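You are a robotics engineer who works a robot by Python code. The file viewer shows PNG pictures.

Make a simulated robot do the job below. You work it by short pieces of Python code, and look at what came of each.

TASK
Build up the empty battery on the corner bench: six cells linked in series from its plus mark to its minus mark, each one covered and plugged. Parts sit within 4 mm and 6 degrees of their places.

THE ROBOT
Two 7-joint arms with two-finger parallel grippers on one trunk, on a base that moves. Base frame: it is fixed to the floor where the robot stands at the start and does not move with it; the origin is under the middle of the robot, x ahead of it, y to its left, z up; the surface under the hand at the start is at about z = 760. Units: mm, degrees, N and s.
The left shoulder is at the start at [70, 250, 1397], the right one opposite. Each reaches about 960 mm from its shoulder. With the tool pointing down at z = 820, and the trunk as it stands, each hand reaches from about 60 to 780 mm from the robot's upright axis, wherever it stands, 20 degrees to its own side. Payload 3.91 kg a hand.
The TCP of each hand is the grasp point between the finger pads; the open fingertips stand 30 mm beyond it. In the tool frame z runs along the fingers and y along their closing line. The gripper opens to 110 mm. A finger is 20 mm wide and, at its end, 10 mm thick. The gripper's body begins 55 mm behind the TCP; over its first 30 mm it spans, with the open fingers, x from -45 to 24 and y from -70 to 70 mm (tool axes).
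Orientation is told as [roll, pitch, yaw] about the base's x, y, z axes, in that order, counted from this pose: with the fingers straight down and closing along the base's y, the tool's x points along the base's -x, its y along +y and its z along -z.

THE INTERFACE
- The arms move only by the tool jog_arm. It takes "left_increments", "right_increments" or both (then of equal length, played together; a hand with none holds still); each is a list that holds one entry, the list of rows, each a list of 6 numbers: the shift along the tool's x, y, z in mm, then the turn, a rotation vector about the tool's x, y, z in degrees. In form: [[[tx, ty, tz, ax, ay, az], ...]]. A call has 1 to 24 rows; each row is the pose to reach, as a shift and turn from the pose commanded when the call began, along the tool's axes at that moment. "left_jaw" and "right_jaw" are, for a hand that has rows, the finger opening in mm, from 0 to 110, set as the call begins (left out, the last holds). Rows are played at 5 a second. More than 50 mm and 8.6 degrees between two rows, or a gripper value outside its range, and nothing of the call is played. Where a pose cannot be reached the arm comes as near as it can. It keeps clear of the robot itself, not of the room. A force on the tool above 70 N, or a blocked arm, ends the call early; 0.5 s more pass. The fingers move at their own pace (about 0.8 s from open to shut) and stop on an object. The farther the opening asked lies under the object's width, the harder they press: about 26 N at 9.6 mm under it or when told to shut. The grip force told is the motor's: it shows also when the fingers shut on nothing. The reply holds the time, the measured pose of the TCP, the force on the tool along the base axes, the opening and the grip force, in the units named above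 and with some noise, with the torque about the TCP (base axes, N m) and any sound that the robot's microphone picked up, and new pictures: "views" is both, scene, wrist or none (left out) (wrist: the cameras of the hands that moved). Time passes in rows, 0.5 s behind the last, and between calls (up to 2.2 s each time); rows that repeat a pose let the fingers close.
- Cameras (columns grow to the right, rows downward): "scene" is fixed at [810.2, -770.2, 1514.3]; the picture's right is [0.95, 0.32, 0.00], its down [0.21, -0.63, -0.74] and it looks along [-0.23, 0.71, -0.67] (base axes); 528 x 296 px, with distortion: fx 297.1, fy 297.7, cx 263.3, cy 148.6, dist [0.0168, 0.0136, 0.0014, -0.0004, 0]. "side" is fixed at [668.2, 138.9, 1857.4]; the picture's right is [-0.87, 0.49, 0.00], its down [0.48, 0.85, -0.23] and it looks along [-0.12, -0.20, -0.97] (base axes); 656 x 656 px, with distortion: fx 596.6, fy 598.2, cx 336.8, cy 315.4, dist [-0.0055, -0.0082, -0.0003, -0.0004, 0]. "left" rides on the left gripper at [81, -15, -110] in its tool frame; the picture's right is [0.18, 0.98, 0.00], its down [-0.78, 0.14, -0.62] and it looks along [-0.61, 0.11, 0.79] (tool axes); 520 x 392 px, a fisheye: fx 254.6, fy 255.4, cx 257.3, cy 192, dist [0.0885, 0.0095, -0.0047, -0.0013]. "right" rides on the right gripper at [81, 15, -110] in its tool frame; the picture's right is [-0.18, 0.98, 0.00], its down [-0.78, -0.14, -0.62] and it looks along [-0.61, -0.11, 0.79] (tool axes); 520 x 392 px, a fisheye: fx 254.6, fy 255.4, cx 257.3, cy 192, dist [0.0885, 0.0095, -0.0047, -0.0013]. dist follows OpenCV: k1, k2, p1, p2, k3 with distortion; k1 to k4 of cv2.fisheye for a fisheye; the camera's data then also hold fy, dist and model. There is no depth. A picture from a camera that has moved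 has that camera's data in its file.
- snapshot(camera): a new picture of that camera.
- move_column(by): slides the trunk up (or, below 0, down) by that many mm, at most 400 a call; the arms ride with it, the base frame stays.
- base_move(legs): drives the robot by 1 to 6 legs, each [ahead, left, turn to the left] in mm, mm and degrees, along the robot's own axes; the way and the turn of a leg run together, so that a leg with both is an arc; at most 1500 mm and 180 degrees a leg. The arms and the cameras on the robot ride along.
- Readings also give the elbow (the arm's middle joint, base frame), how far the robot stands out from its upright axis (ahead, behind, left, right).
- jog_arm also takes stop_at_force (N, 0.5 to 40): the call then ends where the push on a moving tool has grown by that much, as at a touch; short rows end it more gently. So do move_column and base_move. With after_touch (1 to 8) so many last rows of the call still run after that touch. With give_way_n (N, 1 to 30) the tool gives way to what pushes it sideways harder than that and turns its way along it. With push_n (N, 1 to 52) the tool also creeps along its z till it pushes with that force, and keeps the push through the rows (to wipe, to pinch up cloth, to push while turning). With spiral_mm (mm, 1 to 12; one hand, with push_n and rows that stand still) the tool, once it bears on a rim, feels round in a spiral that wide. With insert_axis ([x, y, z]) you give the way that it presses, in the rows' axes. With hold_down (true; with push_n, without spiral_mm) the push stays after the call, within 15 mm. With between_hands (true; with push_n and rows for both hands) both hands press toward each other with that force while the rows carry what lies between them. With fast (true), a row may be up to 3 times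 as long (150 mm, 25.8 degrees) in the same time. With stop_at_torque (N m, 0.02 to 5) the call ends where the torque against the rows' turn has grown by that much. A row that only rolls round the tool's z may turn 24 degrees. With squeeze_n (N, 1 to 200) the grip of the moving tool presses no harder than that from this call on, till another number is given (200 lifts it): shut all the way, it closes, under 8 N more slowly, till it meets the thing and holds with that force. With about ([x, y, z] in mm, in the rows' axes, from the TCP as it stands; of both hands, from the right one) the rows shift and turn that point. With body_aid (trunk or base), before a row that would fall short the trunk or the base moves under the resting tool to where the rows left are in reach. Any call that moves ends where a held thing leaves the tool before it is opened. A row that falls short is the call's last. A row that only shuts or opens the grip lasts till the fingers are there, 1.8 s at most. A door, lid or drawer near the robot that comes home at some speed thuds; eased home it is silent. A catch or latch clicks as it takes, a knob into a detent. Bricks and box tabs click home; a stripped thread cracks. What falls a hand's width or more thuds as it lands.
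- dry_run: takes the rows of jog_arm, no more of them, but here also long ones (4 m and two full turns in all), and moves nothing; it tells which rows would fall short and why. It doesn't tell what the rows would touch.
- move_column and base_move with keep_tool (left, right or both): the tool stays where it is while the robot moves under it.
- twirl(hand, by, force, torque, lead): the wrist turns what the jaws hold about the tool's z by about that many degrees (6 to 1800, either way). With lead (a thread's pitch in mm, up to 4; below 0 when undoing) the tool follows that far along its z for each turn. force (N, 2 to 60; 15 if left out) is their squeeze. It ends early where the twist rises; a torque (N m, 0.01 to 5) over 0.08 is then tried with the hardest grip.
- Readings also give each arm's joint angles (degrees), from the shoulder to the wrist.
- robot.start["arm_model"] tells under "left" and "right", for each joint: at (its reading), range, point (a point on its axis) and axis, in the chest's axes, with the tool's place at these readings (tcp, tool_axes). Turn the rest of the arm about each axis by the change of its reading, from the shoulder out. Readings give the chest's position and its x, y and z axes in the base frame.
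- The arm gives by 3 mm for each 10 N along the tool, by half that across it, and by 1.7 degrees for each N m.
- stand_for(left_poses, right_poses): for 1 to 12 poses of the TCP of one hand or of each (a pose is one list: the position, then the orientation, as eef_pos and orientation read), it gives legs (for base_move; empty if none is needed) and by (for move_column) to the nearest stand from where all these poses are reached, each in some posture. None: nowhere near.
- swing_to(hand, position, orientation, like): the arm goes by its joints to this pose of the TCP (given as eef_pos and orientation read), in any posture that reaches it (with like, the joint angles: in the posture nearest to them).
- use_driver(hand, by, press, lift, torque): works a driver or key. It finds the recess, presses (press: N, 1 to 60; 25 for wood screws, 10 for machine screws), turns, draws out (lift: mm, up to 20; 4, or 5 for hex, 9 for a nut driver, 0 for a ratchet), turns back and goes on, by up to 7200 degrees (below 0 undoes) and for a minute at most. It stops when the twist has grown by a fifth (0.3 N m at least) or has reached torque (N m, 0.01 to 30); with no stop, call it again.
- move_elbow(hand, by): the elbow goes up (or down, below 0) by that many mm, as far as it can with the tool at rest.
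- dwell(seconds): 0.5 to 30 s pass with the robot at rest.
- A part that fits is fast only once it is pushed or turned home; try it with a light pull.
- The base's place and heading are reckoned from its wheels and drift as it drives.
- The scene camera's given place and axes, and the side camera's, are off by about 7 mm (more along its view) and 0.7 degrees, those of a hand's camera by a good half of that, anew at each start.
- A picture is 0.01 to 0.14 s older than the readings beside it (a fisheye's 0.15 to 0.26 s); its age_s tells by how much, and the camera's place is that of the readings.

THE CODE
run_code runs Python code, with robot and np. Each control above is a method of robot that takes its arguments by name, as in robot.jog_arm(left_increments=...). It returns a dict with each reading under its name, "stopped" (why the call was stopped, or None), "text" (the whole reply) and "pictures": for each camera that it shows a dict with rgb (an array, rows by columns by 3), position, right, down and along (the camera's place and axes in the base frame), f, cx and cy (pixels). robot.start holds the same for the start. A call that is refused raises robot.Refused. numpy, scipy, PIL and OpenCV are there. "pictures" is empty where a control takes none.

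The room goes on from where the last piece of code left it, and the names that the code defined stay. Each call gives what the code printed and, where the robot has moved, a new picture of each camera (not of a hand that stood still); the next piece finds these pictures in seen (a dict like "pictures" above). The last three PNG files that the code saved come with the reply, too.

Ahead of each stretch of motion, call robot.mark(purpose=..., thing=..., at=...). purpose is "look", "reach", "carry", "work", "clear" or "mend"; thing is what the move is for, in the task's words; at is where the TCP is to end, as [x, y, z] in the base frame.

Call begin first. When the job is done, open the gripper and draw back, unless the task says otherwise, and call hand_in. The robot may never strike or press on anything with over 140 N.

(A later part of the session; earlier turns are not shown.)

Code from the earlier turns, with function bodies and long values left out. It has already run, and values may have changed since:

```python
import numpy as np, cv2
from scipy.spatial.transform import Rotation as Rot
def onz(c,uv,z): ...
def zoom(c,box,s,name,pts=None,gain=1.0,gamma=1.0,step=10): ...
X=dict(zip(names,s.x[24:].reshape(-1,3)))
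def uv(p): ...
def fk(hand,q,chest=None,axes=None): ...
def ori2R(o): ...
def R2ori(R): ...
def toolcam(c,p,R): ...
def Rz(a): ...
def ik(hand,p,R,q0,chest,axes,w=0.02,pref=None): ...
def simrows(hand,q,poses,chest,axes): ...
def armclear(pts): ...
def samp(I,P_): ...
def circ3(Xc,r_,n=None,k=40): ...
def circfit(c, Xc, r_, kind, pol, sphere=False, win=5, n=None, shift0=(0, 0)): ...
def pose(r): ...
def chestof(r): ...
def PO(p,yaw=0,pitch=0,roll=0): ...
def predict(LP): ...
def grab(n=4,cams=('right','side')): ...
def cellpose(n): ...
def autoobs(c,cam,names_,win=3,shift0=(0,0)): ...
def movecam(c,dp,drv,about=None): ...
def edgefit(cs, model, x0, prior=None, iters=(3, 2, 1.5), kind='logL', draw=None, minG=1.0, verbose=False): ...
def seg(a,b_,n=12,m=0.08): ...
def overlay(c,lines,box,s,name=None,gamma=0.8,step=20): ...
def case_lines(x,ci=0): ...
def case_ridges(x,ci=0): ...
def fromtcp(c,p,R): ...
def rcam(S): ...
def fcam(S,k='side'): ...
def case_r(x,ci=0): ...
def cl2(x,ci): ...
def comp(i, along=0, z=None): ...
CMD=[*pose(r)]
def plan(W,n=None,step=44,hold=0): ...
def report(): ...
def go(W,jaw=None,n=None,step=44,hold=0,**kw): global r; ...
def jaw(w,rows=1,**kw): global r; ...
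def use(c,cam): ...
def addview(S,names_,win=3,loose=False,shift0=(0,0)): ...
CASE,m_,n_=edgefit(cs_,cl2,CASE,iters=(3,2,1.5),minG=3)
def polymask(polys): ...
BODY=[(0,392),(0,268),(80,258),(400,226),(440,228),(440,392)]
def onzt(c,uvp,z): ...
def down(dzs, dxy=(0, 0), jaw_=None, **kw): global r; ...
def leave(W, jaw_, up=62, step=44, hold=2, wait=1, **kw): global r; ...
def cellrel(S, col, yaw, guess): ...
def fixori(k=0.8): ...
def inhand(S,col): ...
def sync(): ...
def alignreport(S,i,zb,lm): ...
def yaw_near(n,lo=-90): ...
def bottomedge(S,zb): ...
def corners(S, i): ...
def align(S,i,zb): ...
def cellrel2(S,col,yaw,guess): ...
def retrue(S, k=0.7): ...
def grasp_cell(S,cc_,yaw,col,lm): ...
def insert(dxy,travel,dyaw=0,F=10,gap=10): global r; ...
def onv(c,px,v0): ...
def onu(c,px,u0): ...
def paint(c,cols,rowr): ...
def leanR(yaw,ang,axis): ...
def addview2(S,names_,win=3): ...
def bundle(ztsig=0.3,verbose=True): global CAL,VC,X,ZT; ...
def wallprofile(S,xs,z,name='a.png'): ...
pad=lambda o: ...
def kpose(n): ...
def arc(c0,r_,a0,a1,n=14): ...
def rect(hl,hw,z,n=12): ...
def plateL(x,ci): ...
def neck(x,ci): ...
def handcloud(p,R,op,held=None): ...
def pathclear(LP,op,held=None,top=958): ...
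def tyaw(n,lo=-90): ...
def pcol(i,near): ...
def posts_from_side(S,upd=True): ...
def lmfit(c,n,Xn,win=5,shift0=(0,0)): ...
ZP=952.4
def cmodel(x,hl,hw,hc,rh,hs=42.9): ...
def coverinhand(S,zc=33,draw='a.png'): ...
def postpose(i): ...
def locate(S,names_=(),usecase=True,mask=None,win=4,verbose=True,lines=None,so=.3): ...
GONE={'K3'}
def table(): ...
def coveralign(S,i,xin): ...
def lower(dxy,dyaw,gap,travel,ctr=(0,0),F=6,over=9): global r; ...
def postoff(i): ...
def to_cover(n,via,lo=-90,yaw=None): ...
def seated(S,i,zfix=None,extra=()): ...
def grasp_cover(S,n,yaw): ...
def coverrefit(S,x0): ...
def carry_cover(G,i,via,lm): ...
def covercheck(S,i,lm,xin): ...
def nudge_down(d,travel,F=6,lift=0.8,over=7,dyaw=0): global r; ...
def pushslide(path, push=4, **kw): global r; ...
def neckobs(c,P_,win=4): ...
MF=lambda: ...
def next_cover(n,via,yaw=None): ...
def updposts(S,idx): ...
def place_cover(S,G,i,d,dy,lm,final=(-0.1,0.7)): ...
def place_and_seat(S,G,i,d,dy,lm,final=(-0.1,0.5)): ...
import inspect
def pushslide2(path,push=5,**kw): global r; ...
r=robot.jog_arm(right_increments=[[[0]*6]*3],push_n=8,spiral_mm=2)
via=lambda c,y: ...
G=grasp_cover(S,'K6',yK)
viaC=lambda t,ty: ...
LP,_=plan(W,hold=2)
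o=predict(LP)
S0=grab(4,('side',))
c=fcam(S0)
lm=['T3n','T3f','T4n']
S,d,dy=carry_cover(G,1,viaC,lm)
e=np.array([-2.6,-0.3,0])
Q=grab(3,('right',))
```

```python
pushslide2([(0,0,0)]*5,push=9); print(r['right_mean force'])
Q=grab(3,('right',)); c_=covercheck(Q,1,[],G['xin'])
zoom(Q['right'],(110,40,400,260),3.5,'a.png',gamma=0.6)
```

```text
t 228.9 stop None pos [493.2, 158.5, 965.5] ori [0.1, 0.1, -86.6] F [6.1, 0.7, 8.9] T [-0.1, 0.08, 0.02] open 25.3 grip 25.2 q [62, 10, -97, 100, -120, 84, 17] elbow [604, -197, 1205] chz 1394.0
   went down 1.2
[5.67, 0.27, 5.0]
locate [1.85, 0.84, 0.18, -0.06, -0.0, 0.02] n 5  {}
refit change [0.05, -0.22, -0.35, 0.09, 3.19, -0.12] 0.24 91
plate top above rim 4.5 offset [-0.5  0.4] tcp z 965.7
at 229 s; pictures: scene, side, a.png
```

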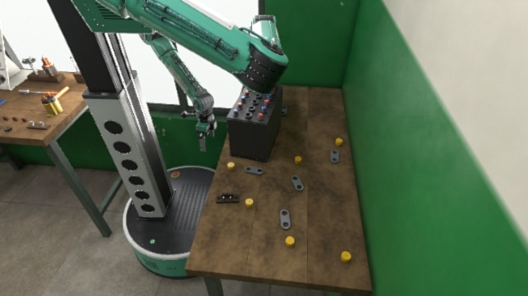

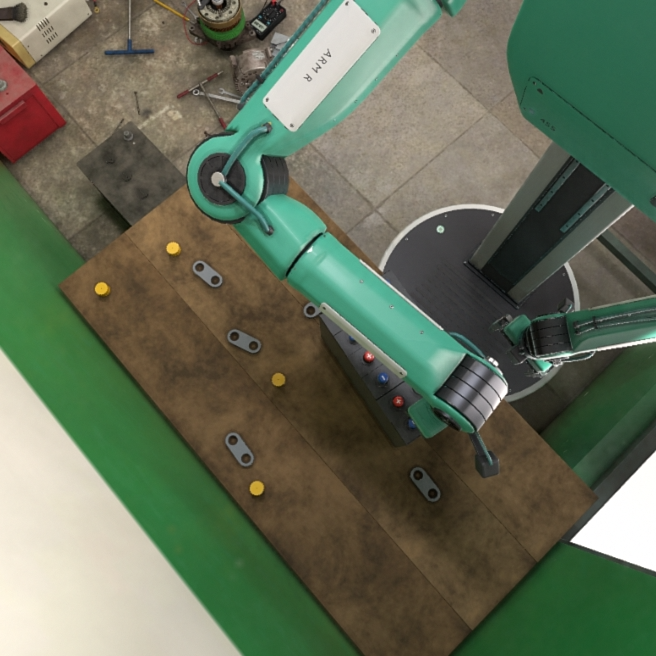

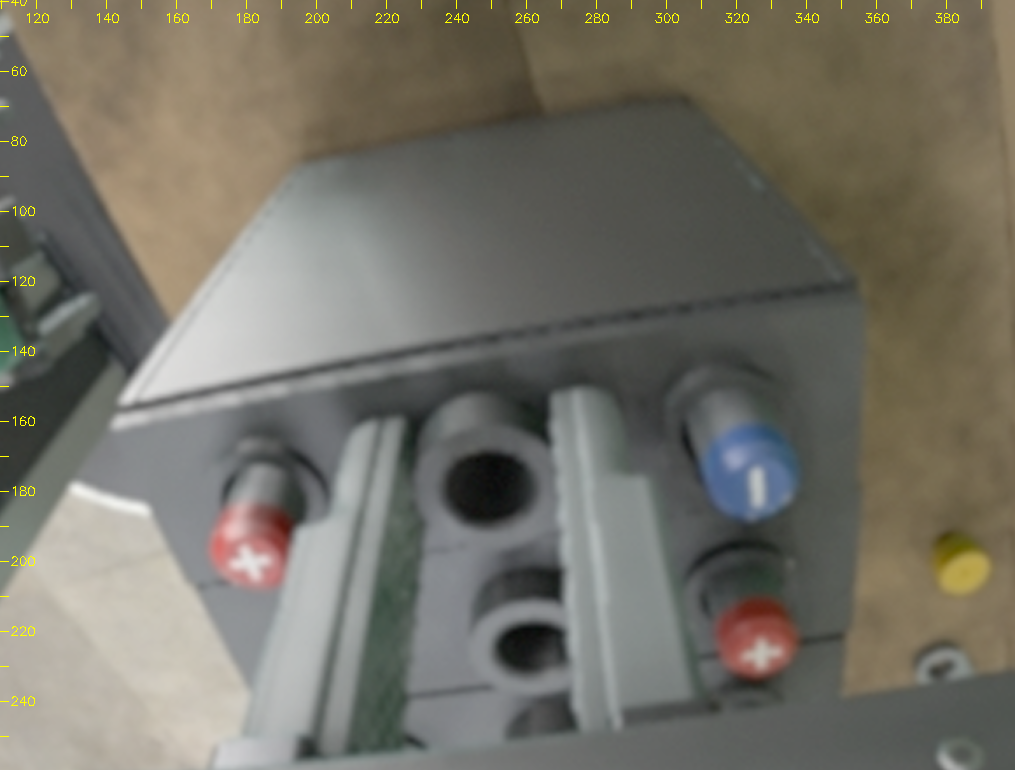

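```python
for n in ['L1','L2','L3','L4','L5']:
    c_,y=kpose(n); print(n,c_.round(1),round(y,1),'tool yaw',round(tyaw(n,-180)[1],1),'spacing',np.linalg.norm(X[n+'a']-X[n+'b']).round(2),'u',uv(c_[None])[0].round())
print({n:X[n].round(1).tolist() for n in X if n[0]=='P'})
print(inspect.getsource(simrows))
cK,yK=tyaw('L5',-180)
W=[(CMD[0]+[0,0,20],CMD[1]),(CMD[0]+[0,0,36],CMD[1]),PO([520,225,1000],yK),PO([cK[0],cK[1]+4,930],yK),PO([cK[0],cK[1],850],yK),PO([cK[0],cK[1],791.5],yK)]
LP,_=plan(W,step=40); o=predict(LP); pathclear(LP,34); print([round(armclear(x[2])) for x in o]); print(np.round(o[-1][2]))
```

```text
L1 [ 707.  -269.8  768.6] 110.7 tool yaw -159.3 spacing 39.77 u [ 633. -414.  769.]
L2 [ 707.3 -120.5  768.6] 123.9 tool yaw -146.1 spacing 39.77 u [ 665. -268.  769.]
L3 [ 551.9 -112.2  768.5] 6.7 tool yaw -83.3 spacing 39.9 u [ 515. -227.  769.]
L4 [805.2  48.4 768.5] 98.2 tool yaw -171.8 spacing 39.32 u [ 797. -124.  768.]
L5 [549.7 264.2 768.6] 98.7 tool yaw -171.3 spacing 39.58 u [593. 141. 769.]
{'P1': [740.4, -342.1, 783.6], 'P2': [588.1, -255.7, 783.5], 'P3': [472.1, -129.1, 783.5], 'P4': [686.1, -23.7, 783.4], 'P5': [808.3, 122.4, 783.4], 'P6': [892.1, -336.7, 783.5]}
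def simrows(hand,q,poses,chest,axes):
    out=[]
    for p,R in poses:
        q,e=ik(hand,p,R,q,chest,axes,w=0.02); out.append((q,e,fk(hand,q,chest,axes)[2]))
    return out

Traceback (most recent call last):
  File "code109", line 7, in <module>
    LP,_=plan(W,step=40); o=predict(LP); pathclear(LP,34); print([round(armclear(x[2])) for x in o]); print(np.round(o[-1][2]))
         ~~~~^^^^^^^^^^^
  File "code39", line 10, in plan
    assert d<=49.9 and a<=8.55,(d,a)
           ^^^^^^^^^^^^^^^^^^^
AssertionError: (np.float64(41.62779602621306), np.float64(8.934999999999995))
at 229 s; pictures: none, as the robot has not moved
```

```python
def lyaw(n,lo=-170):
    c_,y=kpose(n); return c_,(y-lo)%180+lo
cK,yK=lyaw('L5'); print(cK,yK)
W=[(CMD[0]+[0,0,20],CMD[1]),(CMD[0]+[0,0,36],CMD[1]),PO([520,225,1000],yK),PO([cK[0],cK[1]+4,930],yK),PO([cK[0],cK[1],850],yK),PO([cK[0],cK[1],791.5],yK)]
LP,_=plan(W,step=40); o=predict(LP); pathclear(LP,34); print([round(armclear(x[2])) for x in o]); print(np.round(o[-1][2]))
print(robot.start['arm_model']['right'])
```

```text
[549.7 264.2 768.6] -81.28817265399584
rows 13 ikerr 0.0 armclear -5 q [  51.  -11. -100.   50. -120.   65.  -11.] elbow [ 517.  -66. 1146.]
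case clearance [-15, 8, 13, 19, 39, 57, 51, 35, 32, 30, 26, 24, 24] wall 213
[141, 164, 169, 171, 170, 151, 125, 99, 71, 44, 18, 0, -5]
[[ 233. -170. 1393.]
 [ 255. -242. 1393.]
 [ 336. -195. 1319.]
 [ 517.  -66. 1146.]
 [ 539.   36. 1088.]
 [ 550.  264.  982.]
 [ 550.  264.  927.]]
{'at': [40.25, 49.43, -48.66, 127.1, -114.95, 106.94, -117.62], 'range': [[-66.0, 170.0], [-23.0, 147.0], [-147.0, 147.0], [2.0, 144.0], [-164.0, 164.0], [-115.0, 115.0], [-172.0, 172.0]], 'point': [[64.7, -173.8, 0.7], [64.7, -249.4, 0.7], [115.3, -340.6, -58.6], [251.0, -543.6, -197.2], [320.5, -449.4, -170.3], [431.6, -236.1, -96.4], [431.9, -236.2, -151.4]], 'axis': [[0.0, -1.0, 0.0004], [-0.7607, -0.0003, -0.6491], [0.4221, -0.7599, -0.4944], [0.2456, -0.4291, 0.8692], [0.4415, 0.8478, 0.2939], [-0.8861, 0.4635, -0.0061], [0.0067, -0.0005, -1.0]], 'slides': [False, False, False, False, False, False, False], 'tcp': [432.8, -236.2, -286.4], 'tool_axes': [[-1.0, -0.0002, -0.0067], [-0.0002, 1.0, -0.0005], [0.0067, -0.0005, -1.0]]}
at 229 s; pictures: none, as the robot has not moved
```

```python
def elbowup(q,by,ch,ax):
    q=np.array(q,float); p,R,pts=fk('right',q,ch,ax); z0=pts[3][2]
    for k in range(400):
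        J=np.zeros((6,7)); p1,R1,pt=fk('right',q,ch,ax); dz=np.zeros(7)
        for j in range(7):
            dq=np.zeros(7); dq[j]=0.01; p2,R2_,pt2=fk('right',q+dq,ch,ax); J[:3,j]=(p2-p1)/0.01; J[3:,j]=np.degrees(Rot.from_matrix(R2_@R1.T).as_rotvec())/0.01*5; dz[j]=(pt2[3][2]-pt[3][2])/0.01
        nv=np.linalg.svd(J)[2][-1]; s=nv@dz
        rem=z0+by-pt[3][2]
        if abs(rem)<1 or abs(s)<0.1: break
        q=q+nv*np.clip(rem/s,-1,1); q,e=ik('right',p,R,q,ch,ax,w=0.02)
    return q
ch,ax=chestof(r)
for idx in (1,9):
  for by in (40,70,100):
    q=elbowup(o[idx][0],by,ch,ax); o2=simrows('right',q,LP[idx:],ch,ax)
    print(idx,LP[idx][0].round(),by,q.round(),[round(armclear(x[2])) for x in o2][-4:],o2[-1][0].round(),o2[-1][2][3].round(),round(max(x[1] for x in o2),1))
```

```text
1 [493. 158. 996.] 40 [  71.   10. -102.  103. -112.   80.   21.] [46, 21, 4, -2] [  54.  -11. -107.   50. -113.   62.  -10.] [ 526.  -58. 1162.] 0.0
1 [493. 158. 996.] 70 [  75.    8. -107.  103. -109.   75.   23.] [47, 23, 6, 0] [  57.  -12. -112.   50. -109.   60.   -9.] [ 531.  -52. 1174.] 0.0
1 [493. 158. 996.] 100 [  80.    7. -112.  103. -106.   70.   24.] [49, 25, 8, 3] [  59.  -13. -116.   50. -104.   57.   -8.] [ 535.  -45. 1185.] 0.0
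9 [550. 264. 850.] 40 [  63.   -9. -111.   61. -107.   64.   -3.] [48, 24, 6, 1] [  57.  -12. -113.   50. -108.   59.   -9.] [ 532.  -51. 1176.] 0.0
9 [550. 264. 850.] 70 [  68.  -11. -120.   61.  -98.   58.   -1.] [51, 26, 11, 5] [  61.  -14. -122.   50.  -99.   55.   -7.] [ 538.  -36. 1198.] 0.0
9 [550. 264. 850.] 100 [  73.  -14. -129.   61.  -88.   52.   -1.] [54, 29, 14, 10] [  65.  -17. -131.   50.  -89.   50.   -7.] [ 539.  -19. 1220.] 0.0
at 229 s; pictures: none, as the robot has not moved
```

```python
S0=grab(3,('side','scene'))
pts=fk('right',np.array(r['right_joint angles']),ch,ax)[2]
def sil(c,a,b_,rad):
    L=[]
    for s_ in(-1,1):
        P_=seg(a,b_,20,0); v=P_-c['position']; n_=np.cross(v,b_-a); n_/=np.linalg.norm(n_,axis=1)[:,None]; L.append(P_+s_*rad*n_)
    return L
c=fcam(S0); overlay(c,sil(c,pts[4],pts[5],50)+[pts],(260,230,540,490),3.5,'a.png',gamma=0.8)
c=fcam(S0,'scene'); overlay(c,sil(c,pts[4],pts[5],50)+[pts],(180,0,340,130),6,'b.png',gamma=0.7)
```

```text
at 229 s; pictures: a.png, b.png
```

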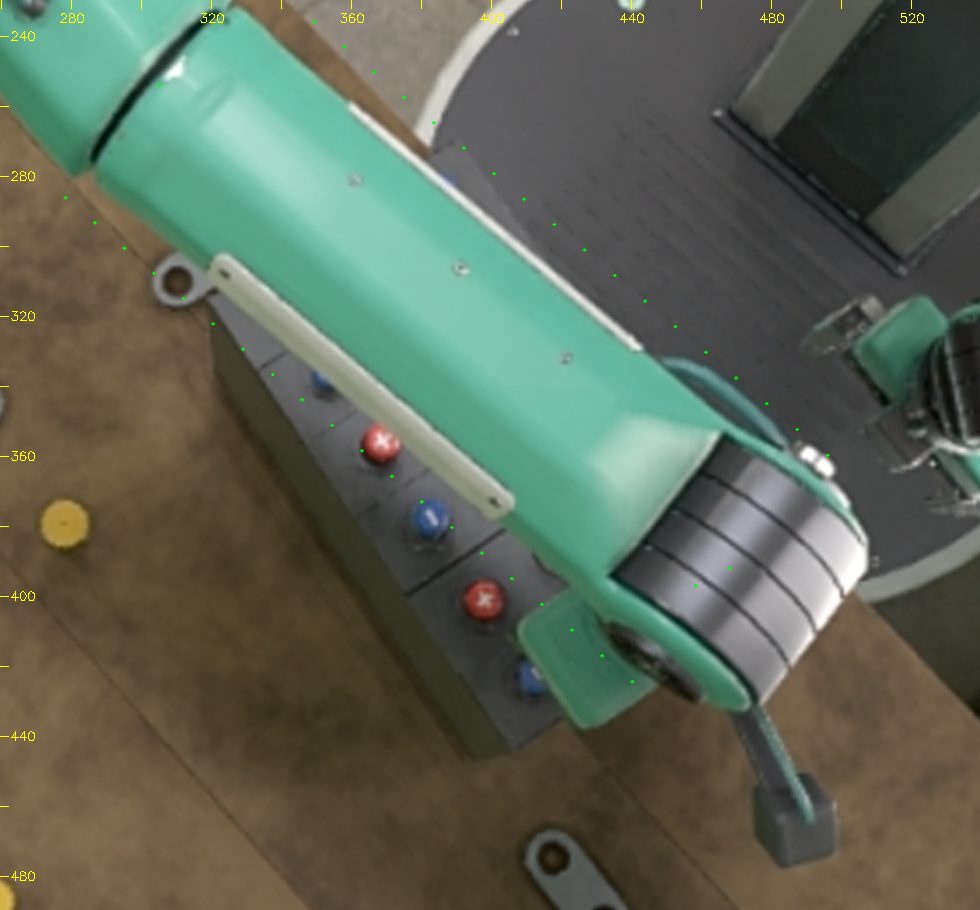

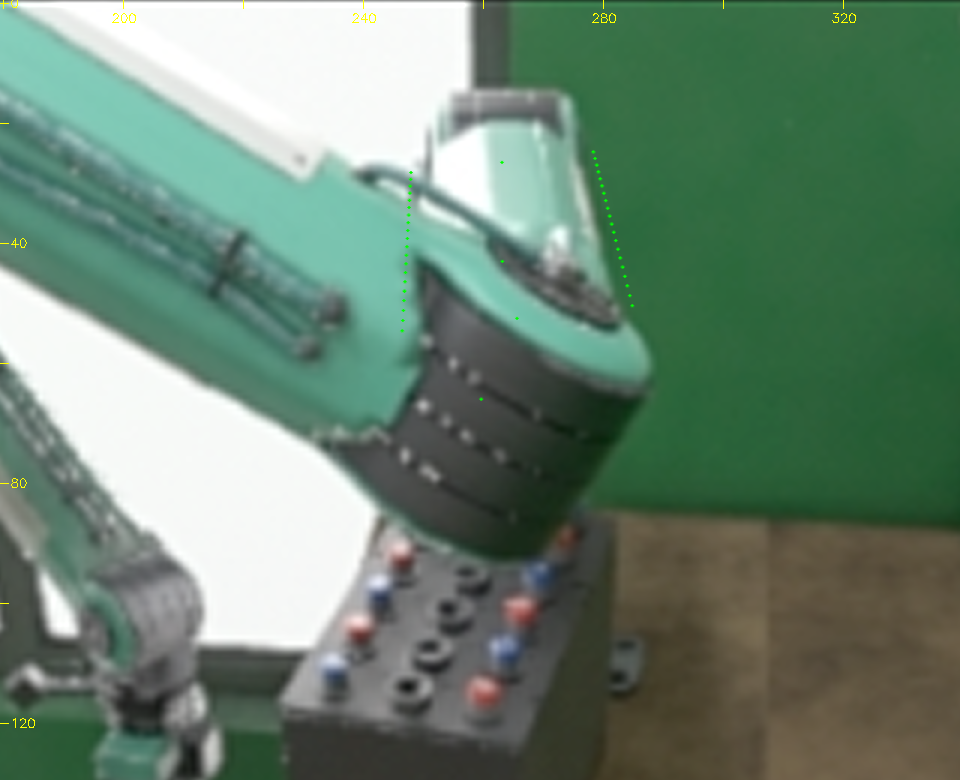

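```python
p_,R_=Q['true']; c=fcam(S0)
def boxl(x0,x1,y0,y1,z): return np.concatenate([seg([x0,y0,z],[x1,y0,z],12,0),seg([x1,y0,z],[x1,y1,z],24,0),seg([x1,y1,z],[x0,y1,z],12,0),seg([x0,y1,z],[x0,y0,z],24,0)])
overlay(c,[p_+boxl(-24,24,-56,56,-110)@R_.T,p_+boxl(-24,24,-70,70,-110)@R_.T],(390,340,520,480),7,'a.png',gamma=0.8)
overlay(c,[p_+boxl(-24,24,-56,56,-70)@R_.T,p_+boxl(-24,24,-70,70,-70)@R_.T],(390,340,520,480),7,'b.png',gamma=0.8)
```

```text
at 229 s; pictures: a.png, b.png
```

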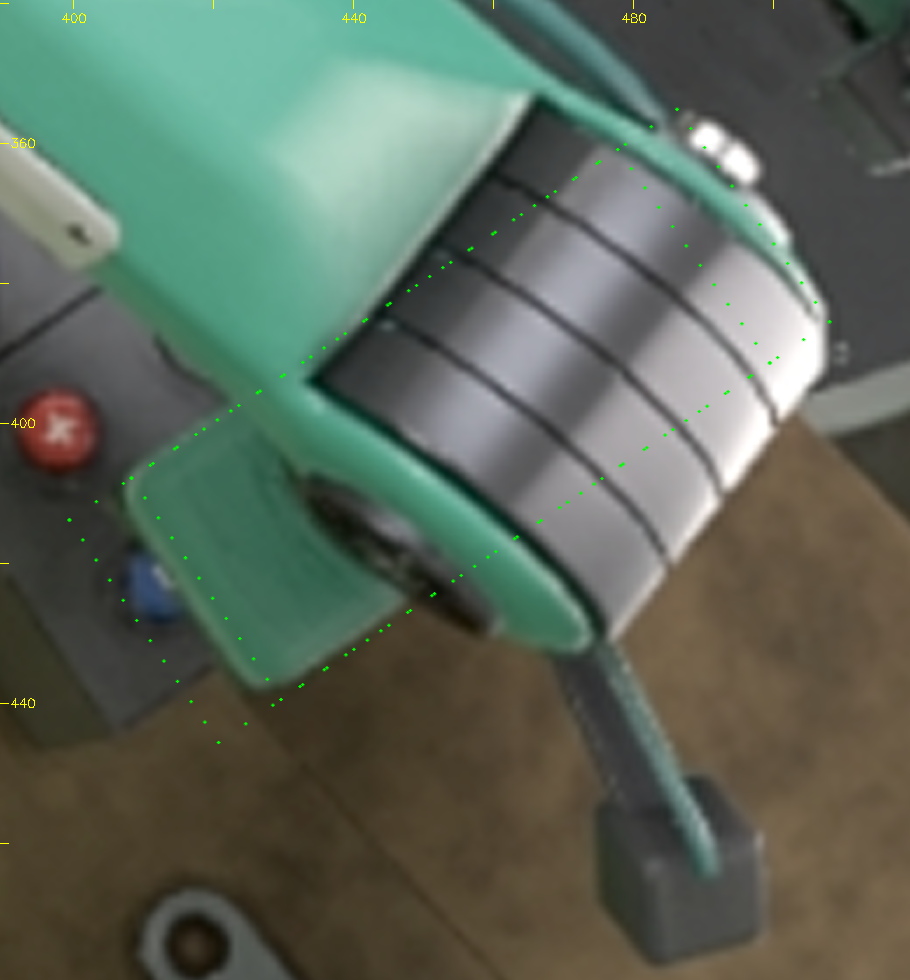

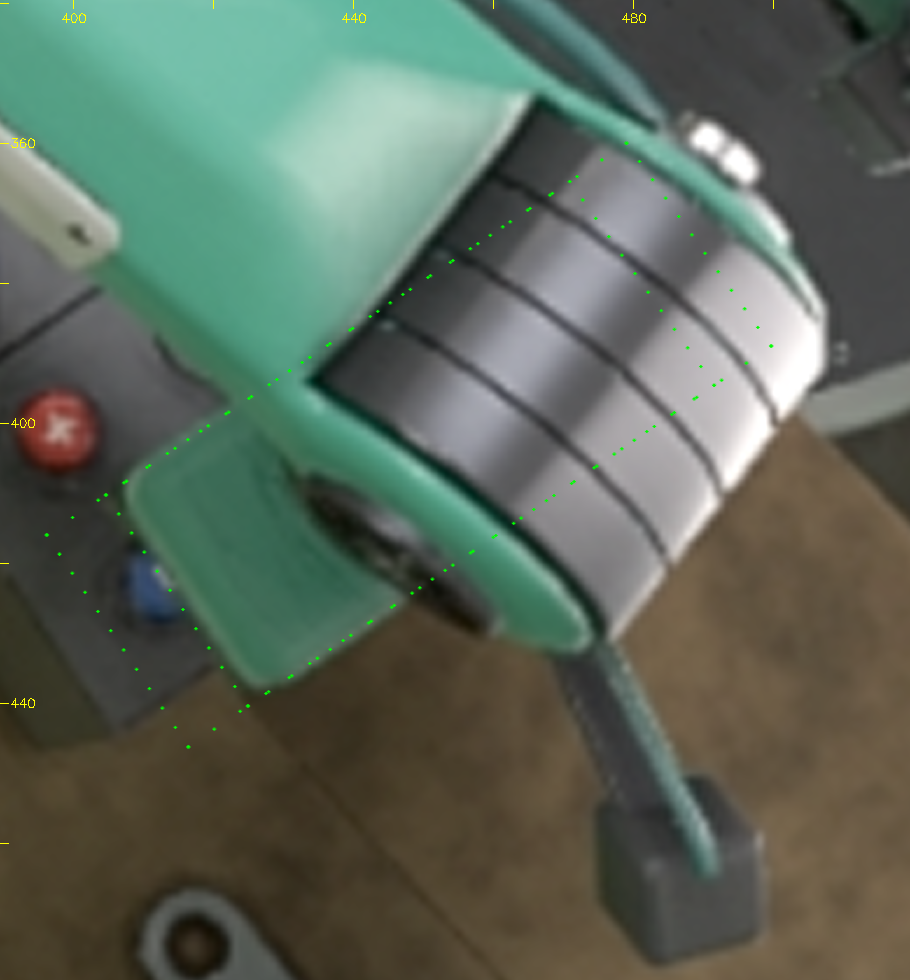

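```python
def next_part(thing_prev,thing,W,jaw_rel,jaw_go,up,at,step=48,openrel=True):
    robot.mark(purpose='clear',thing=thing_prev,at=(CMD[0]+[0,0,up]).tolist())
    if openrel: jaw(jaw_rel)
    robot.mark(purpose='reach',thing=thing,at=list(map(float,at)))
    leave(W,jaw_go,up=up,wait=0,step=step); assert r['stopped'] is None
    S=grab(4,('right','side','scene'))
    locate(S,table(),usecase=False,win=4,mask=MF()); print(S['true'][0],R2ori(S['true'][1])); return S
W=[PO([520,225,1000],yK),PO([cK[0],cK[1]+4,930],yK),PO([cK[0],cK[1],838],yK)]
S=next_part('cover','link',W,33,33,36,[cK[0],cK[1],792.5])
zoom(S['right'],(130,60,390,260),4,'a.png',gamma=0.6)
zoom(S['side'],(300,260,500,460),5,'b.png',gamma=0.6)
```

```text
t 230.3 stop None pos [494.2, 160.5, 965.3] ori [0.1, 0.1, -86.6] F [-0.1, 0.4, -0.1] T [-0.01, 0.01, 0.01] open 33.1 grip 0.0 q [62, 10, -97, 100, -120, 84, 17] elbow [601, -191, 1206] chz 1394.6
t 232.6 stop None pos [549.4, 265.1, 833.5] ori [0.0, -0.2, -81.7] F [0.2, -0.4, 0.2] T [0.03, 0.0, 0.0] open 33.1 grip 0.1 q [55, -8, -100, 58, -119, 69, -7] elbow [537, -78, 1168] chz 1393.2
   meas-target [-0.3  0.9 -4.5]
locate [-0.72, -0.54, 2.12, -0.02, -0.0, 0.23] n 2  {}
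[548.7 264.6 835.6] [  0.   -0.2 -81.5]
at 233 s; pictures: scene, right, side, a.png, b.png
```

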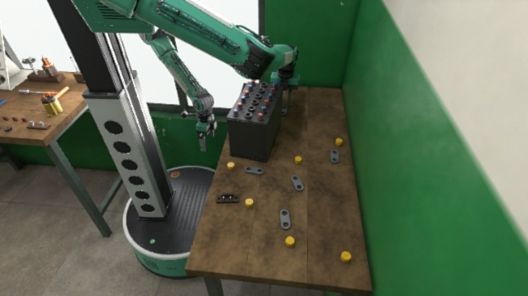

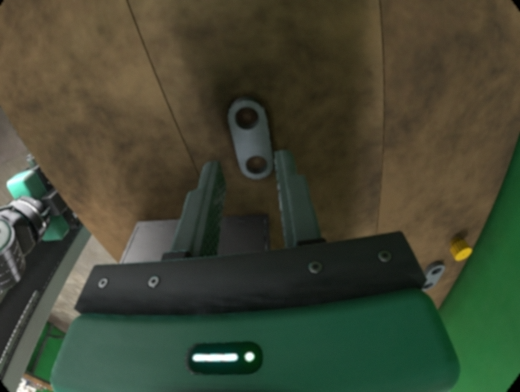

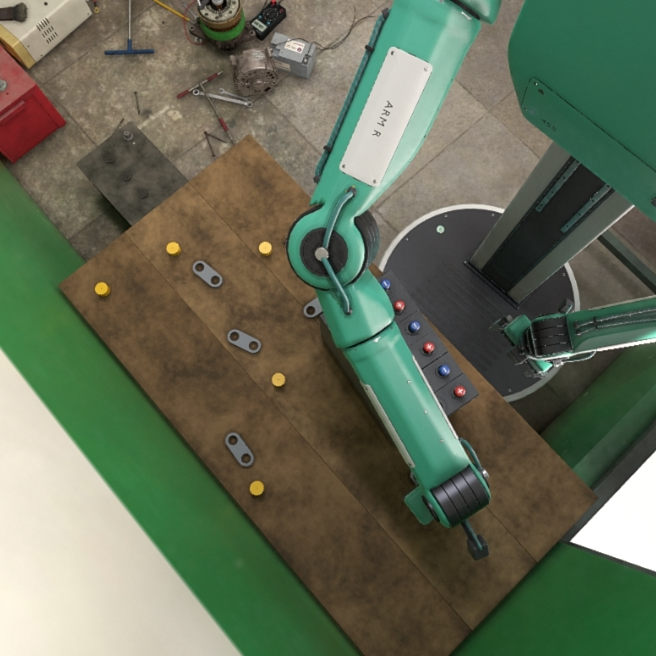

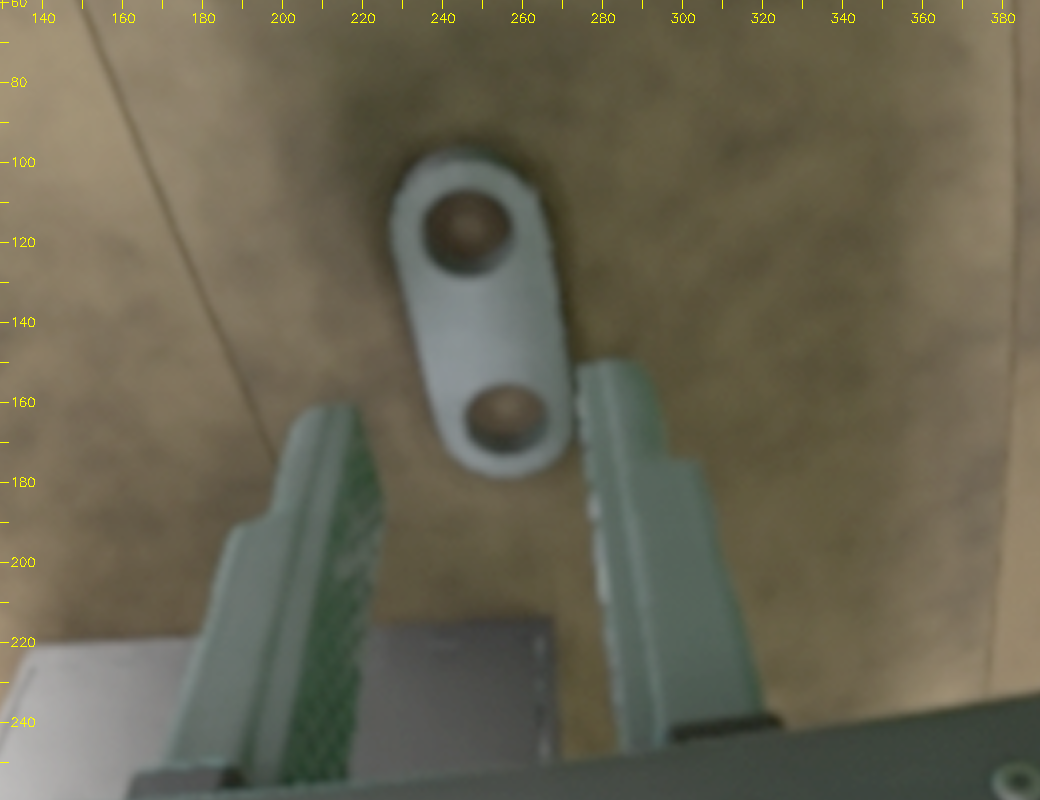

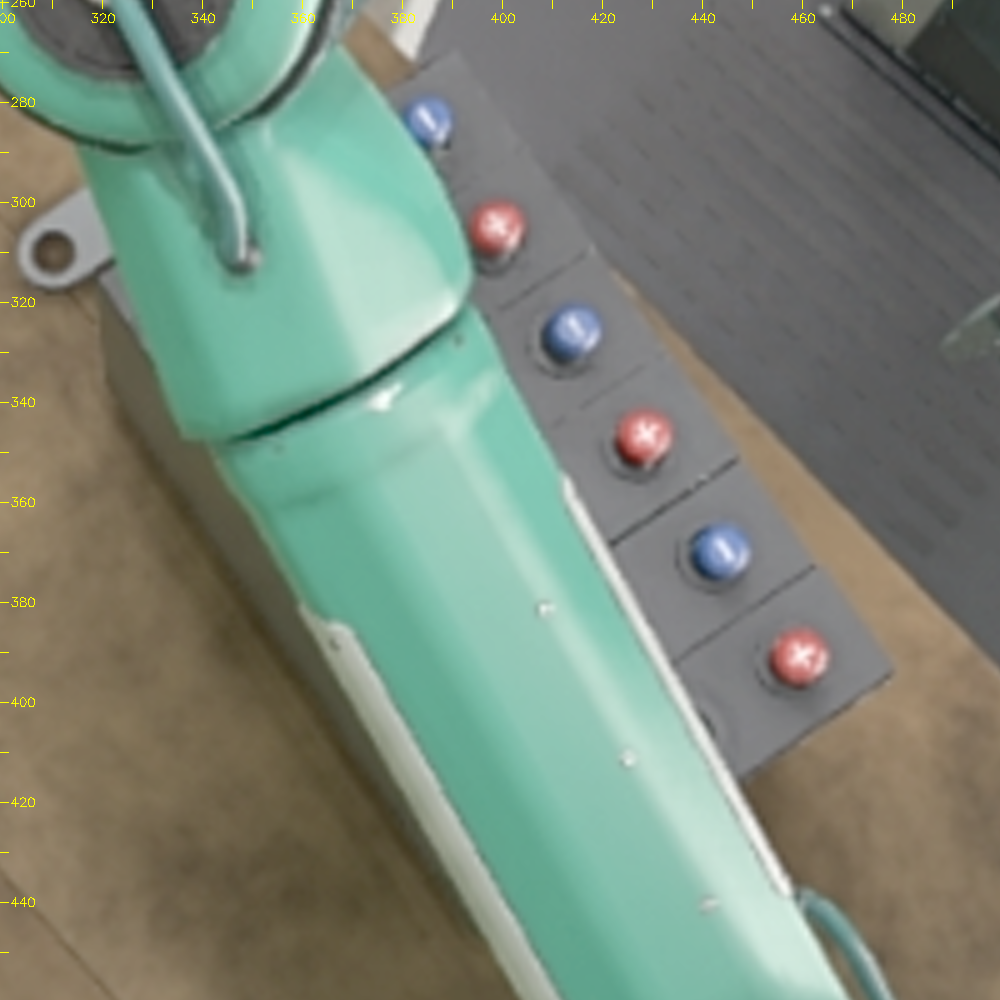

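```python
def lmodel(x,hw,rh,hs,sg=1,full=True):
    # link in a frame: x=[px,py,pz,yaw,pitch,roll]; long axis along local x; top face at 0
    Rm=Rot.from_euler('zyx',[x[3],x[4],x[5]],degrees=True).as_matrix(); F=lambda P_:P_@Rm.T+x[:3]; L=[]
    for sx in(-hs,hs): L.append((F(arc([sx,0,0],rh,0,350,36)),0,'logL'))
    if full:
        for sy in(-1,1): L.append((F(seg([-hs,sy*hw,0],[hs,sy*hw,0],20,0)),0,'B'))
    return L
c0=S['cam']; c0['mask']=MF(); cK,yl=kpose('L5')
x0=np.r_[cK,yl,14,8.2,19.85]
x,m_,n_=edgefit([c0],lambda x,ci:lmodel(np.r_[x[:4],0,0],*x[4:]),x0,prior=lambda x:(x-x0)/[2,2,.3,1,2,1,.3],iters=(3,2,1.5),minG=1); print(x.round(2),m_,n_)
overlay(c0,lmodel(np.r_[x[:4],0,0],*x[4:]),(200,80,310,190),8,'a.png',gamma=0.6)
```

```text
[549.9 264.  768.6  98.8  13.7   8.2  19.9] 0.14 67
at 233 s; pictures: a.png
```

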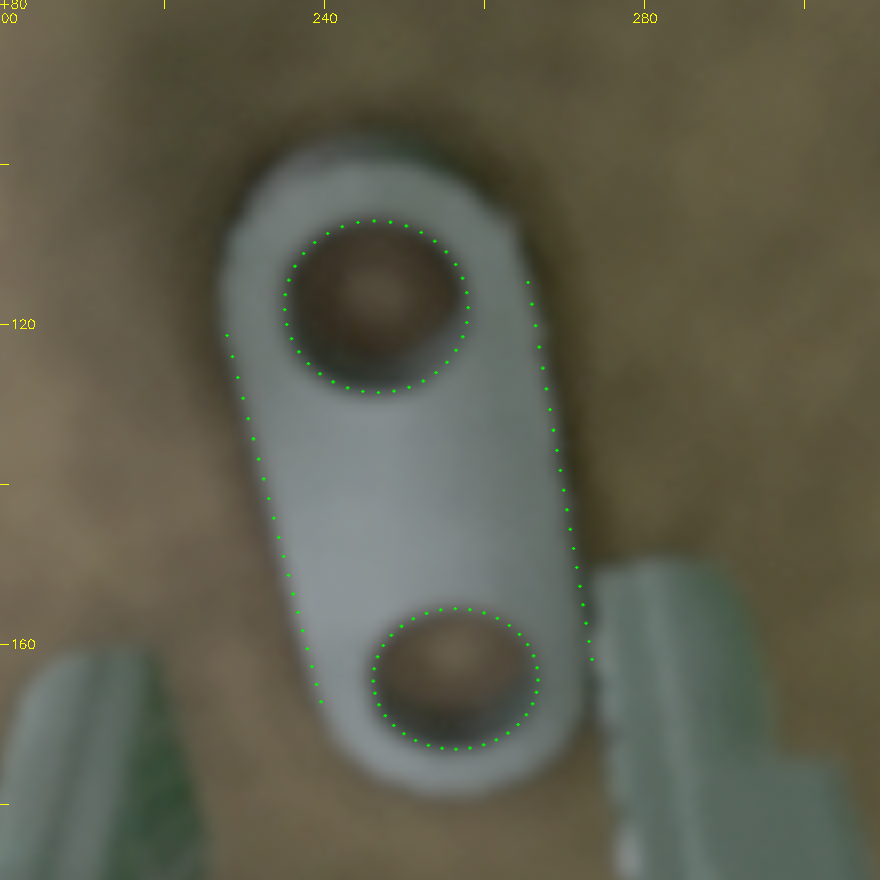

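```python
LD=(13.7,8.2,19.9)
def linkinhand(G,x0=None,draw='a.png'):
    TC=toolcam(rcam(G),*G['pose']); TC['mask']=polymask([BODY])
    x0=np.array([0,0,24.,0,0,0]) if x0 is None else x0
    def md(x,ci):
        L=lmodel(x,*LD,full=False); Rm=Rot.from_euler('zyx',x[3:],degrees=True).as_matrix(); F=lambda P_:P_@Rm.T+x[:3]
        L+=[(F(seg([12,sy*LD[0],0],[20,sy*LD[0],0],6,0)),0,'B') for sy in(-1,1)]
        return L
    x,m_,n_=edgefit([TC],md,x0,prior=lambda x:(x-x0)/[3,.5,1.5,.7,.7,.7],iters=(4,2.5,1.5),minG=1.0); print('link in hand',x.round(2).tolist(),m_,n_)
    if draw: overlay(TC,md(x,0),(170,100,330,240),6,draw,gamma=0.6)
    return x
def grasp_link(S,n,yaw,off=(0,0),op=38,z=792.5):
    retrue(S); c_,_=kpose(n); tgt=np.r_[c_[:2]+off,z]
    robot.mark(purpose='reach',thing='link',at=tgt.tolist())
    go([PO(tgt+[0,0,20],yaw),PO(tgt,yaw)],n=5,jaw=op if abs(r['right_opening']-op)>2.9 else None)
    assert r['stopped'] is None and abs(r['right_force'][2])<8
    jaw(0); assert 24<r['right_opening']<29
    G=grab(4,('right',)); G['xin']=linkinhand(G); CMD[0]=np.r_[tgt[:2],768.6+G['xin'][2]]; GONE.add(n); return G
G=grasp_link(S,'L5',yK)
```

```text
t 234.0 stop None pos [549.0, 264.2, 790.8] ori [0.3, 0.2, -81.6] F [0.4, 0.8, 0.2] T [0.02, 0.02, -0.02] open 38.2 grip 0.1 q [52, -10, -101, 50, -120, 64, -11] elbow [516, -68, 1150] chz 1393.2
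   meas-target [-0.7  0.  -1.7]
t 234.6 stop None pos [550.5, 263.6, 790.4] ori [0.3, 0.2, -81.6] F [-1.0, 1.0, 0.5] T [-0.01, 0.02, -0.01] open 26.7 grip 25.8 q [52, -10, -101, 50, -119, 64, -11] elbow [516, -67, 1150] chz 1393.1
link in hand [0.38, -0.05, 22.51, 0.28, -0.11, 0.22] 0.14 86
at 235 s; pictures: scene, right, side, a.png
```

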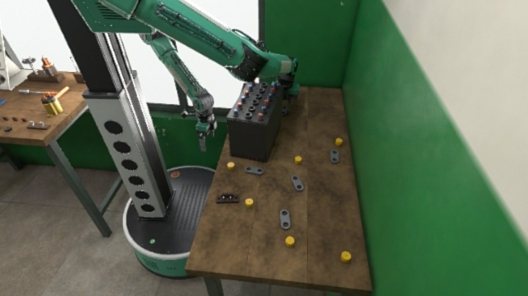

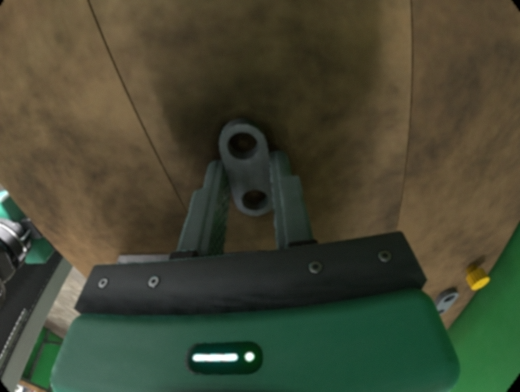

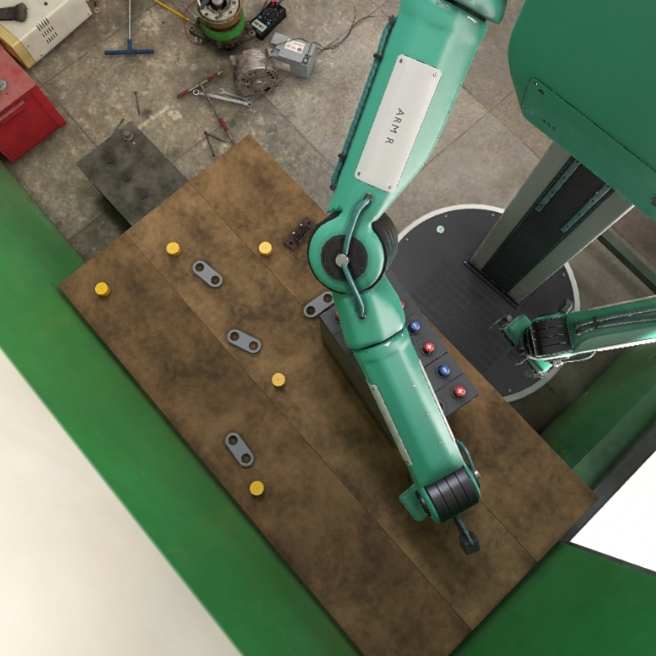

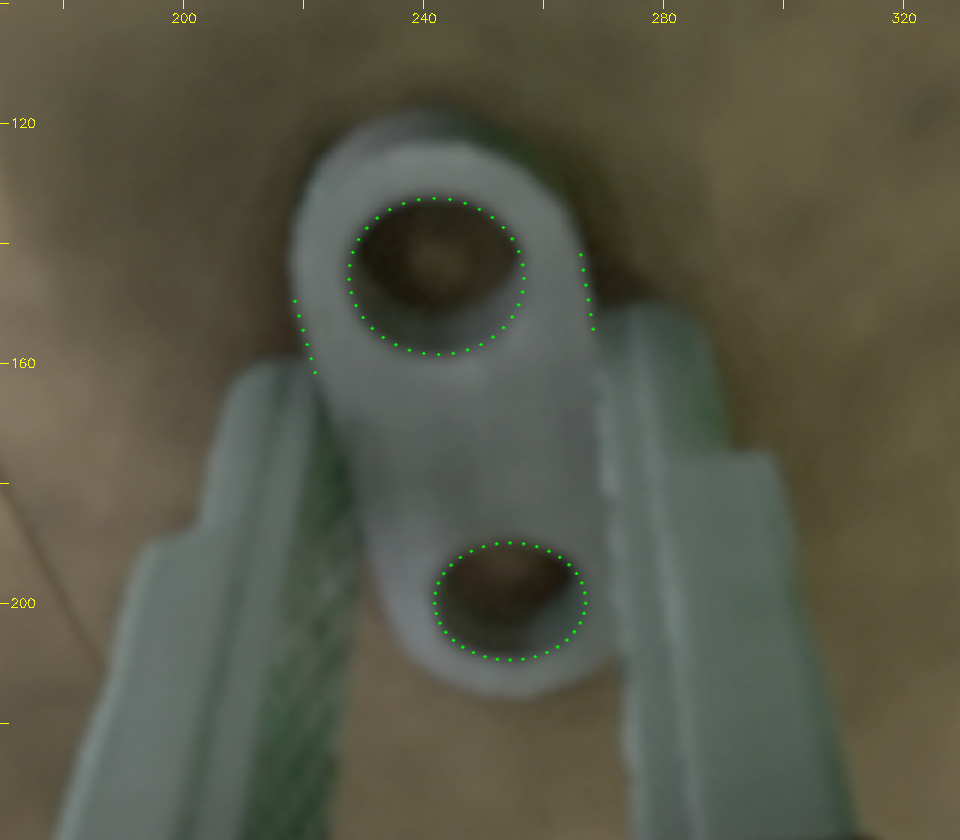

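```python
cq=Q['cam']; est={}
for n in ['T1n','T1f','T2f']:
    f_=lmfit(cq,n,X[n],5); est[n]=onz(cq,f_[0],ZP)[0]; print(n,(Rz(CASE[3]).T@(est[n]-X[n])).round(2),np.round(f_[1:],2))
S0=grab(4,('side',)); c=fcam(S0)
def sidepost(c,n):
    f_=circfit(c,X[n],7.6,pcol(int(n[1]),n[2]=='n'),-1,True,2.5); return onz(c,f_[0],ZP)[0]+Rz(CASE[3])@[0.05,0.35,0],f_[1],f_[2]
for n in ['T1n','T2n','T3n']:
    Pn,rr,sc=sidepost(c,n); print('side',n,(Rz(CASE[3]).T@(Pn-X[n])).round(2),round(rr,1),round(sc,1)); est['s'+n]=Pn
print(X['T1f']-X['T1n'],est['T1f']-est['T1n'])
```

```text
T1n [-1.9  2.1  0. ] [7.3 4. ]
T1f [-2.1  1.9  0. ] [7.7 3. ]
T2f [-0.2  1.6  0. ] [7.6 3.5]
side T1n [-2.1  0.7  0. ] 7.7 5.5
side T2n [-0.2 -0.   0. ] 7.6 4.1
side T3n [-0.   0.1  0. ] 7.9 5.3
[85.4  5.5  0. ] [85.2  5.3  0. ]
at 235 s; pictures: none, as the robot has not moved
```

```python
v=(X['T1f']-X['T1n']+est['T1f']-est['T1n'])/2; X['T1n']=est['sT1n']; X['T1f']=X['T1n']+v; X['T2n']=est['sT2n']; X['T3n']=est['sT3n']
MLK=polymask([[(195,152),(215,112),(268,108),(292,140),(318,245),(168,262)],BODY])
HL=[[x,y,31.5] for x in(-34,0,34) for y in(-14,14)]
def pairpose(a,b_):
    d=X[a]-X[b_]; return (X[a]+X[b_])/2,np.degrees(np.arctan2(d[1],d[0])),np.linalg.norm(d[:2])
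def allposts(ex=()): return [n for n in X if n[0]=='T' and n not in ex and n not in HID]
HID=set()
def linkalign(S,a,b_,xin):
    p_,R_=S['true']; Rm=Rot.from_euler('zyx',xin[3:],degrees=True).as_matrix()
    H=[p_+R_@(xin[:3]+Rm@[sx,0,8.3]) for sx in(19.9,-19.9)]
    cc,yy,sp=pairpose(a,b_); d=H[0]-H[1]; dyaw=yy-np.degrees(np.arctan2(d[1],d[0])); dd=cc-(H[0]+H[1])/2
    print('true',p_.round(1),R2ori(R_).round(2).tolist(),'shift',dd[:2].round(2).tolist(),'dyaw',round(dyaw,2),'underside z',round(H[0][2],1),round(H[1][2],1),'post spacing',round(sp,1)); return dd[:2],dyaw,(H[0][2]+H[1][2])/2
def link_target(G,a,b_,zb=968):
    xin=G['xin']; ci,yi,sp=pairpose(a,b_); ty=yi-180+xin[3]; Rt=ori2R([0,0,ty])
    return np.r_[ci[:2]-(Rt@[xin[0],xin[1],0])[:2],zb+xin[2]+8.3],ty
def carry_link(G,a,b_,via,dry=False,up=40):
    t,ty=link_target(G,a,b_); W=[(CMD[0]+[0,0,up],CMD[1])]+via(t,ty)+[PO(t,ty)]
    LP,_=plan(W,hold=2); o=predict(LP); pathclear(LP,27,HL)
    if dry: return
    robot.mark(purpose='carry',thing='link',at=[t[0],t[1],948+G['xin'][2]])
    go(W,hold=2); assert r['stopped'] is None
    S=grab(4,('right','side')); x2=linkinhand({**S},G['xin'],draw=None)
    locate(S,allposts((a,b_))+table(),usecase=False,mask=MLK,win=5); d,dy,zu=linkalign(S,a,b_,G['xin'])
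    overlay(S['cam'],[circ3(X[n],7.6,X[n]-S['cam']['position']) for n in X if n[0]=='T'],(100,40,400,270),3.3,'a.png',gamma=0.6)
    return S,d,dy,zu
via=lambda t,ty:[PO([549,262,930],-82),PO([546,235,995],-84)]
S,d,dy,zu=carry_link(G,'T1f','T2f',via)
```

```text
rows 11 ikerr 0.0 armclear 1 q [  66.   15.  -95.  101. -115.   84.   10.] elbow [ 621. -218. 1233.]
case clearance [24, 28, 30, 30, 37, 35, 19, 7, 9, 9, 9] wall 214
t 237.3 stop None pos [540.0, 140.3, 997.8] ori [0.2, -0.2, -84.6] F [0.1, -0.1, -1.2] T [0.0, 0.0, -0.02] open 26.7 grip 25.6 q [66, 15, -95, 102, -116, 85, 10] elbow [619, -218, 1233] chz 1396.2
   meas-target [-0.3 -0.2 -1. ]
link in hand [1.29, -0.14, 21.61, 0.46, 1.02, -2.3] 0.2 89
locate [0.4, -0.53, 1.78, 0.21, -0.01, -0.01] n 9  {'T1n': [-0.2, -0.1], 'T2n': [0.0, 0.2], 'T3n': [0.1, -0.1]}
true [540.4 139.8 999.6] [0.23, 0.01, -84.61] shift [-0.19, 0.77] dyaw 0.05 underside z 968.7 968.8 post spacing 38.8
at 237 s; pictures: scene, right, side, a.png
```

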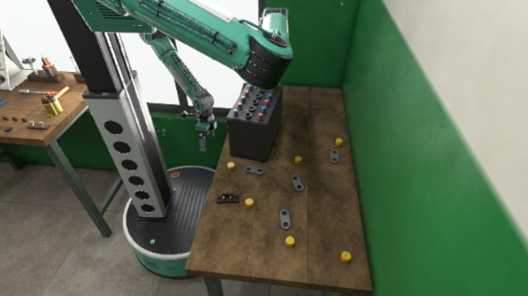

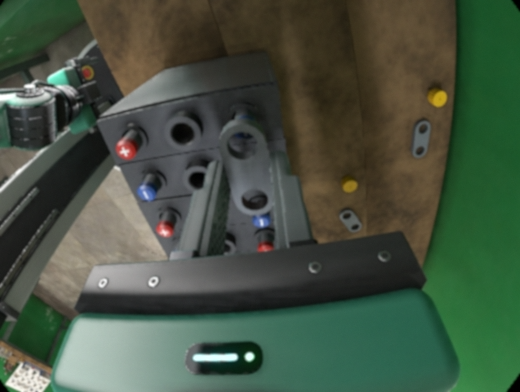

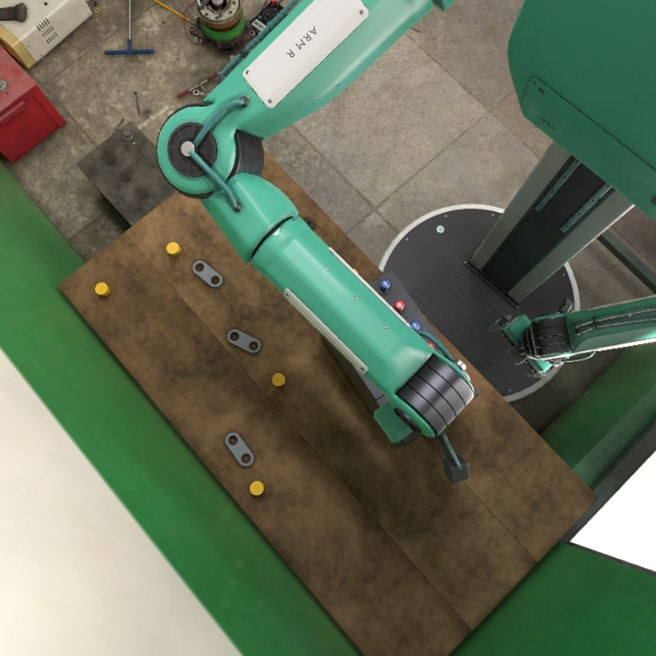

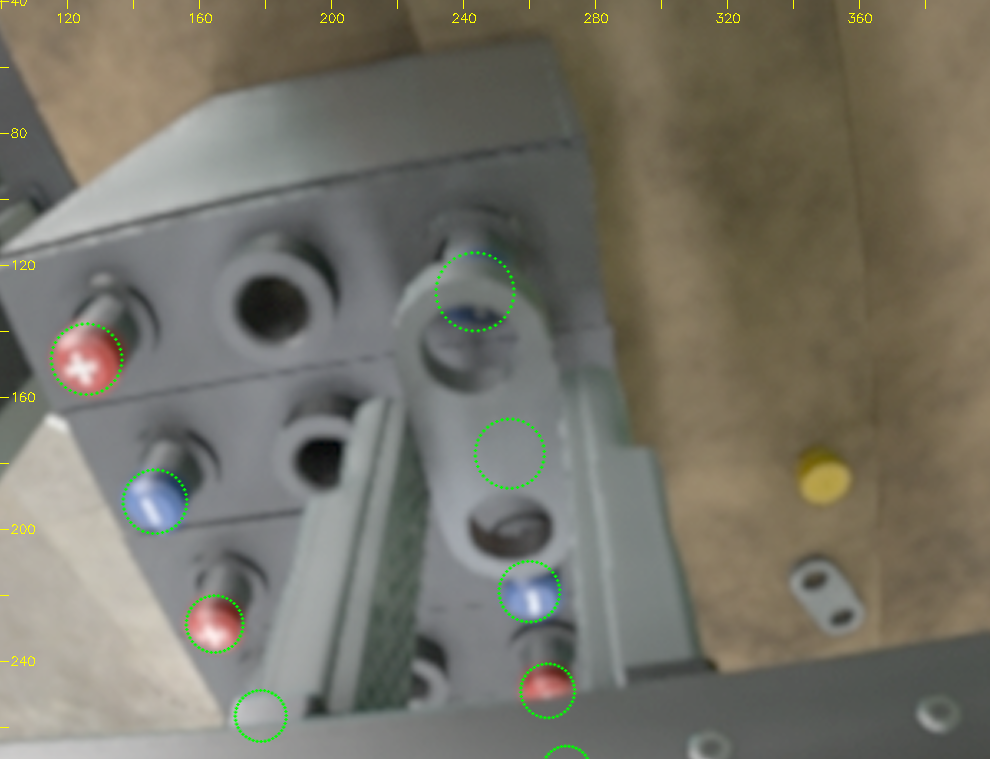

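```python
def linkcheck(a,b_,xin):
    Q=grab(3,('right',)); locate(Q,allposts((a,b_))+table(),usecase=False,mask=MLK,win=5); p_,R_=Q['true']; c_=p_+R_@xin[:3]
    print('link top z',round(c_[2],1),'offset from posts',(c_-pairpose(a,b_)[0])[:2].round(1)); zoom(Q['right'],(110,60,390,260),3.5,'a.png',gamma=0.6); return Q,c_
lower(d,dy,zu-958,zu-939.7,F=6,over=5)
Q,c_=linkcheck('T1f','T2f',G['xin'])
```

```text
t 240.1 stop stopped in row 10 (right hand): the force on the tool changed by as much as was asked; the commanded pose now lies on the row's line, as far along as the tool got pos [539.2, 140.4, 969.1] ori [0.2, 0.1, -84.7] F [0.0, -0.3, 0.3] T [0.05, -0.01, 0.0] open 26.7 grip 26.0 q [64, 14, -96, 99, -118, 82, 10] elbow [611, -219, 1220] chz 1395.3
   >> ["stopped in row 10 (right hand): the force on the tool changed by as much as was asked; the commanded pose now lies on the row's line, as far along as the tool got"]
   went down 28.7 of expected 29.1
locate [0.33, 0.25, 1.37, 0.11, -0.19, 0.26] n 7  {'T1n': [0.0, -0.0], 'T2n': [-0.1, 0.0]}
link top z 948.0 offset from posts [-0.6  0.2]
at 240 s; pictures: scene, right, side, a.png
```

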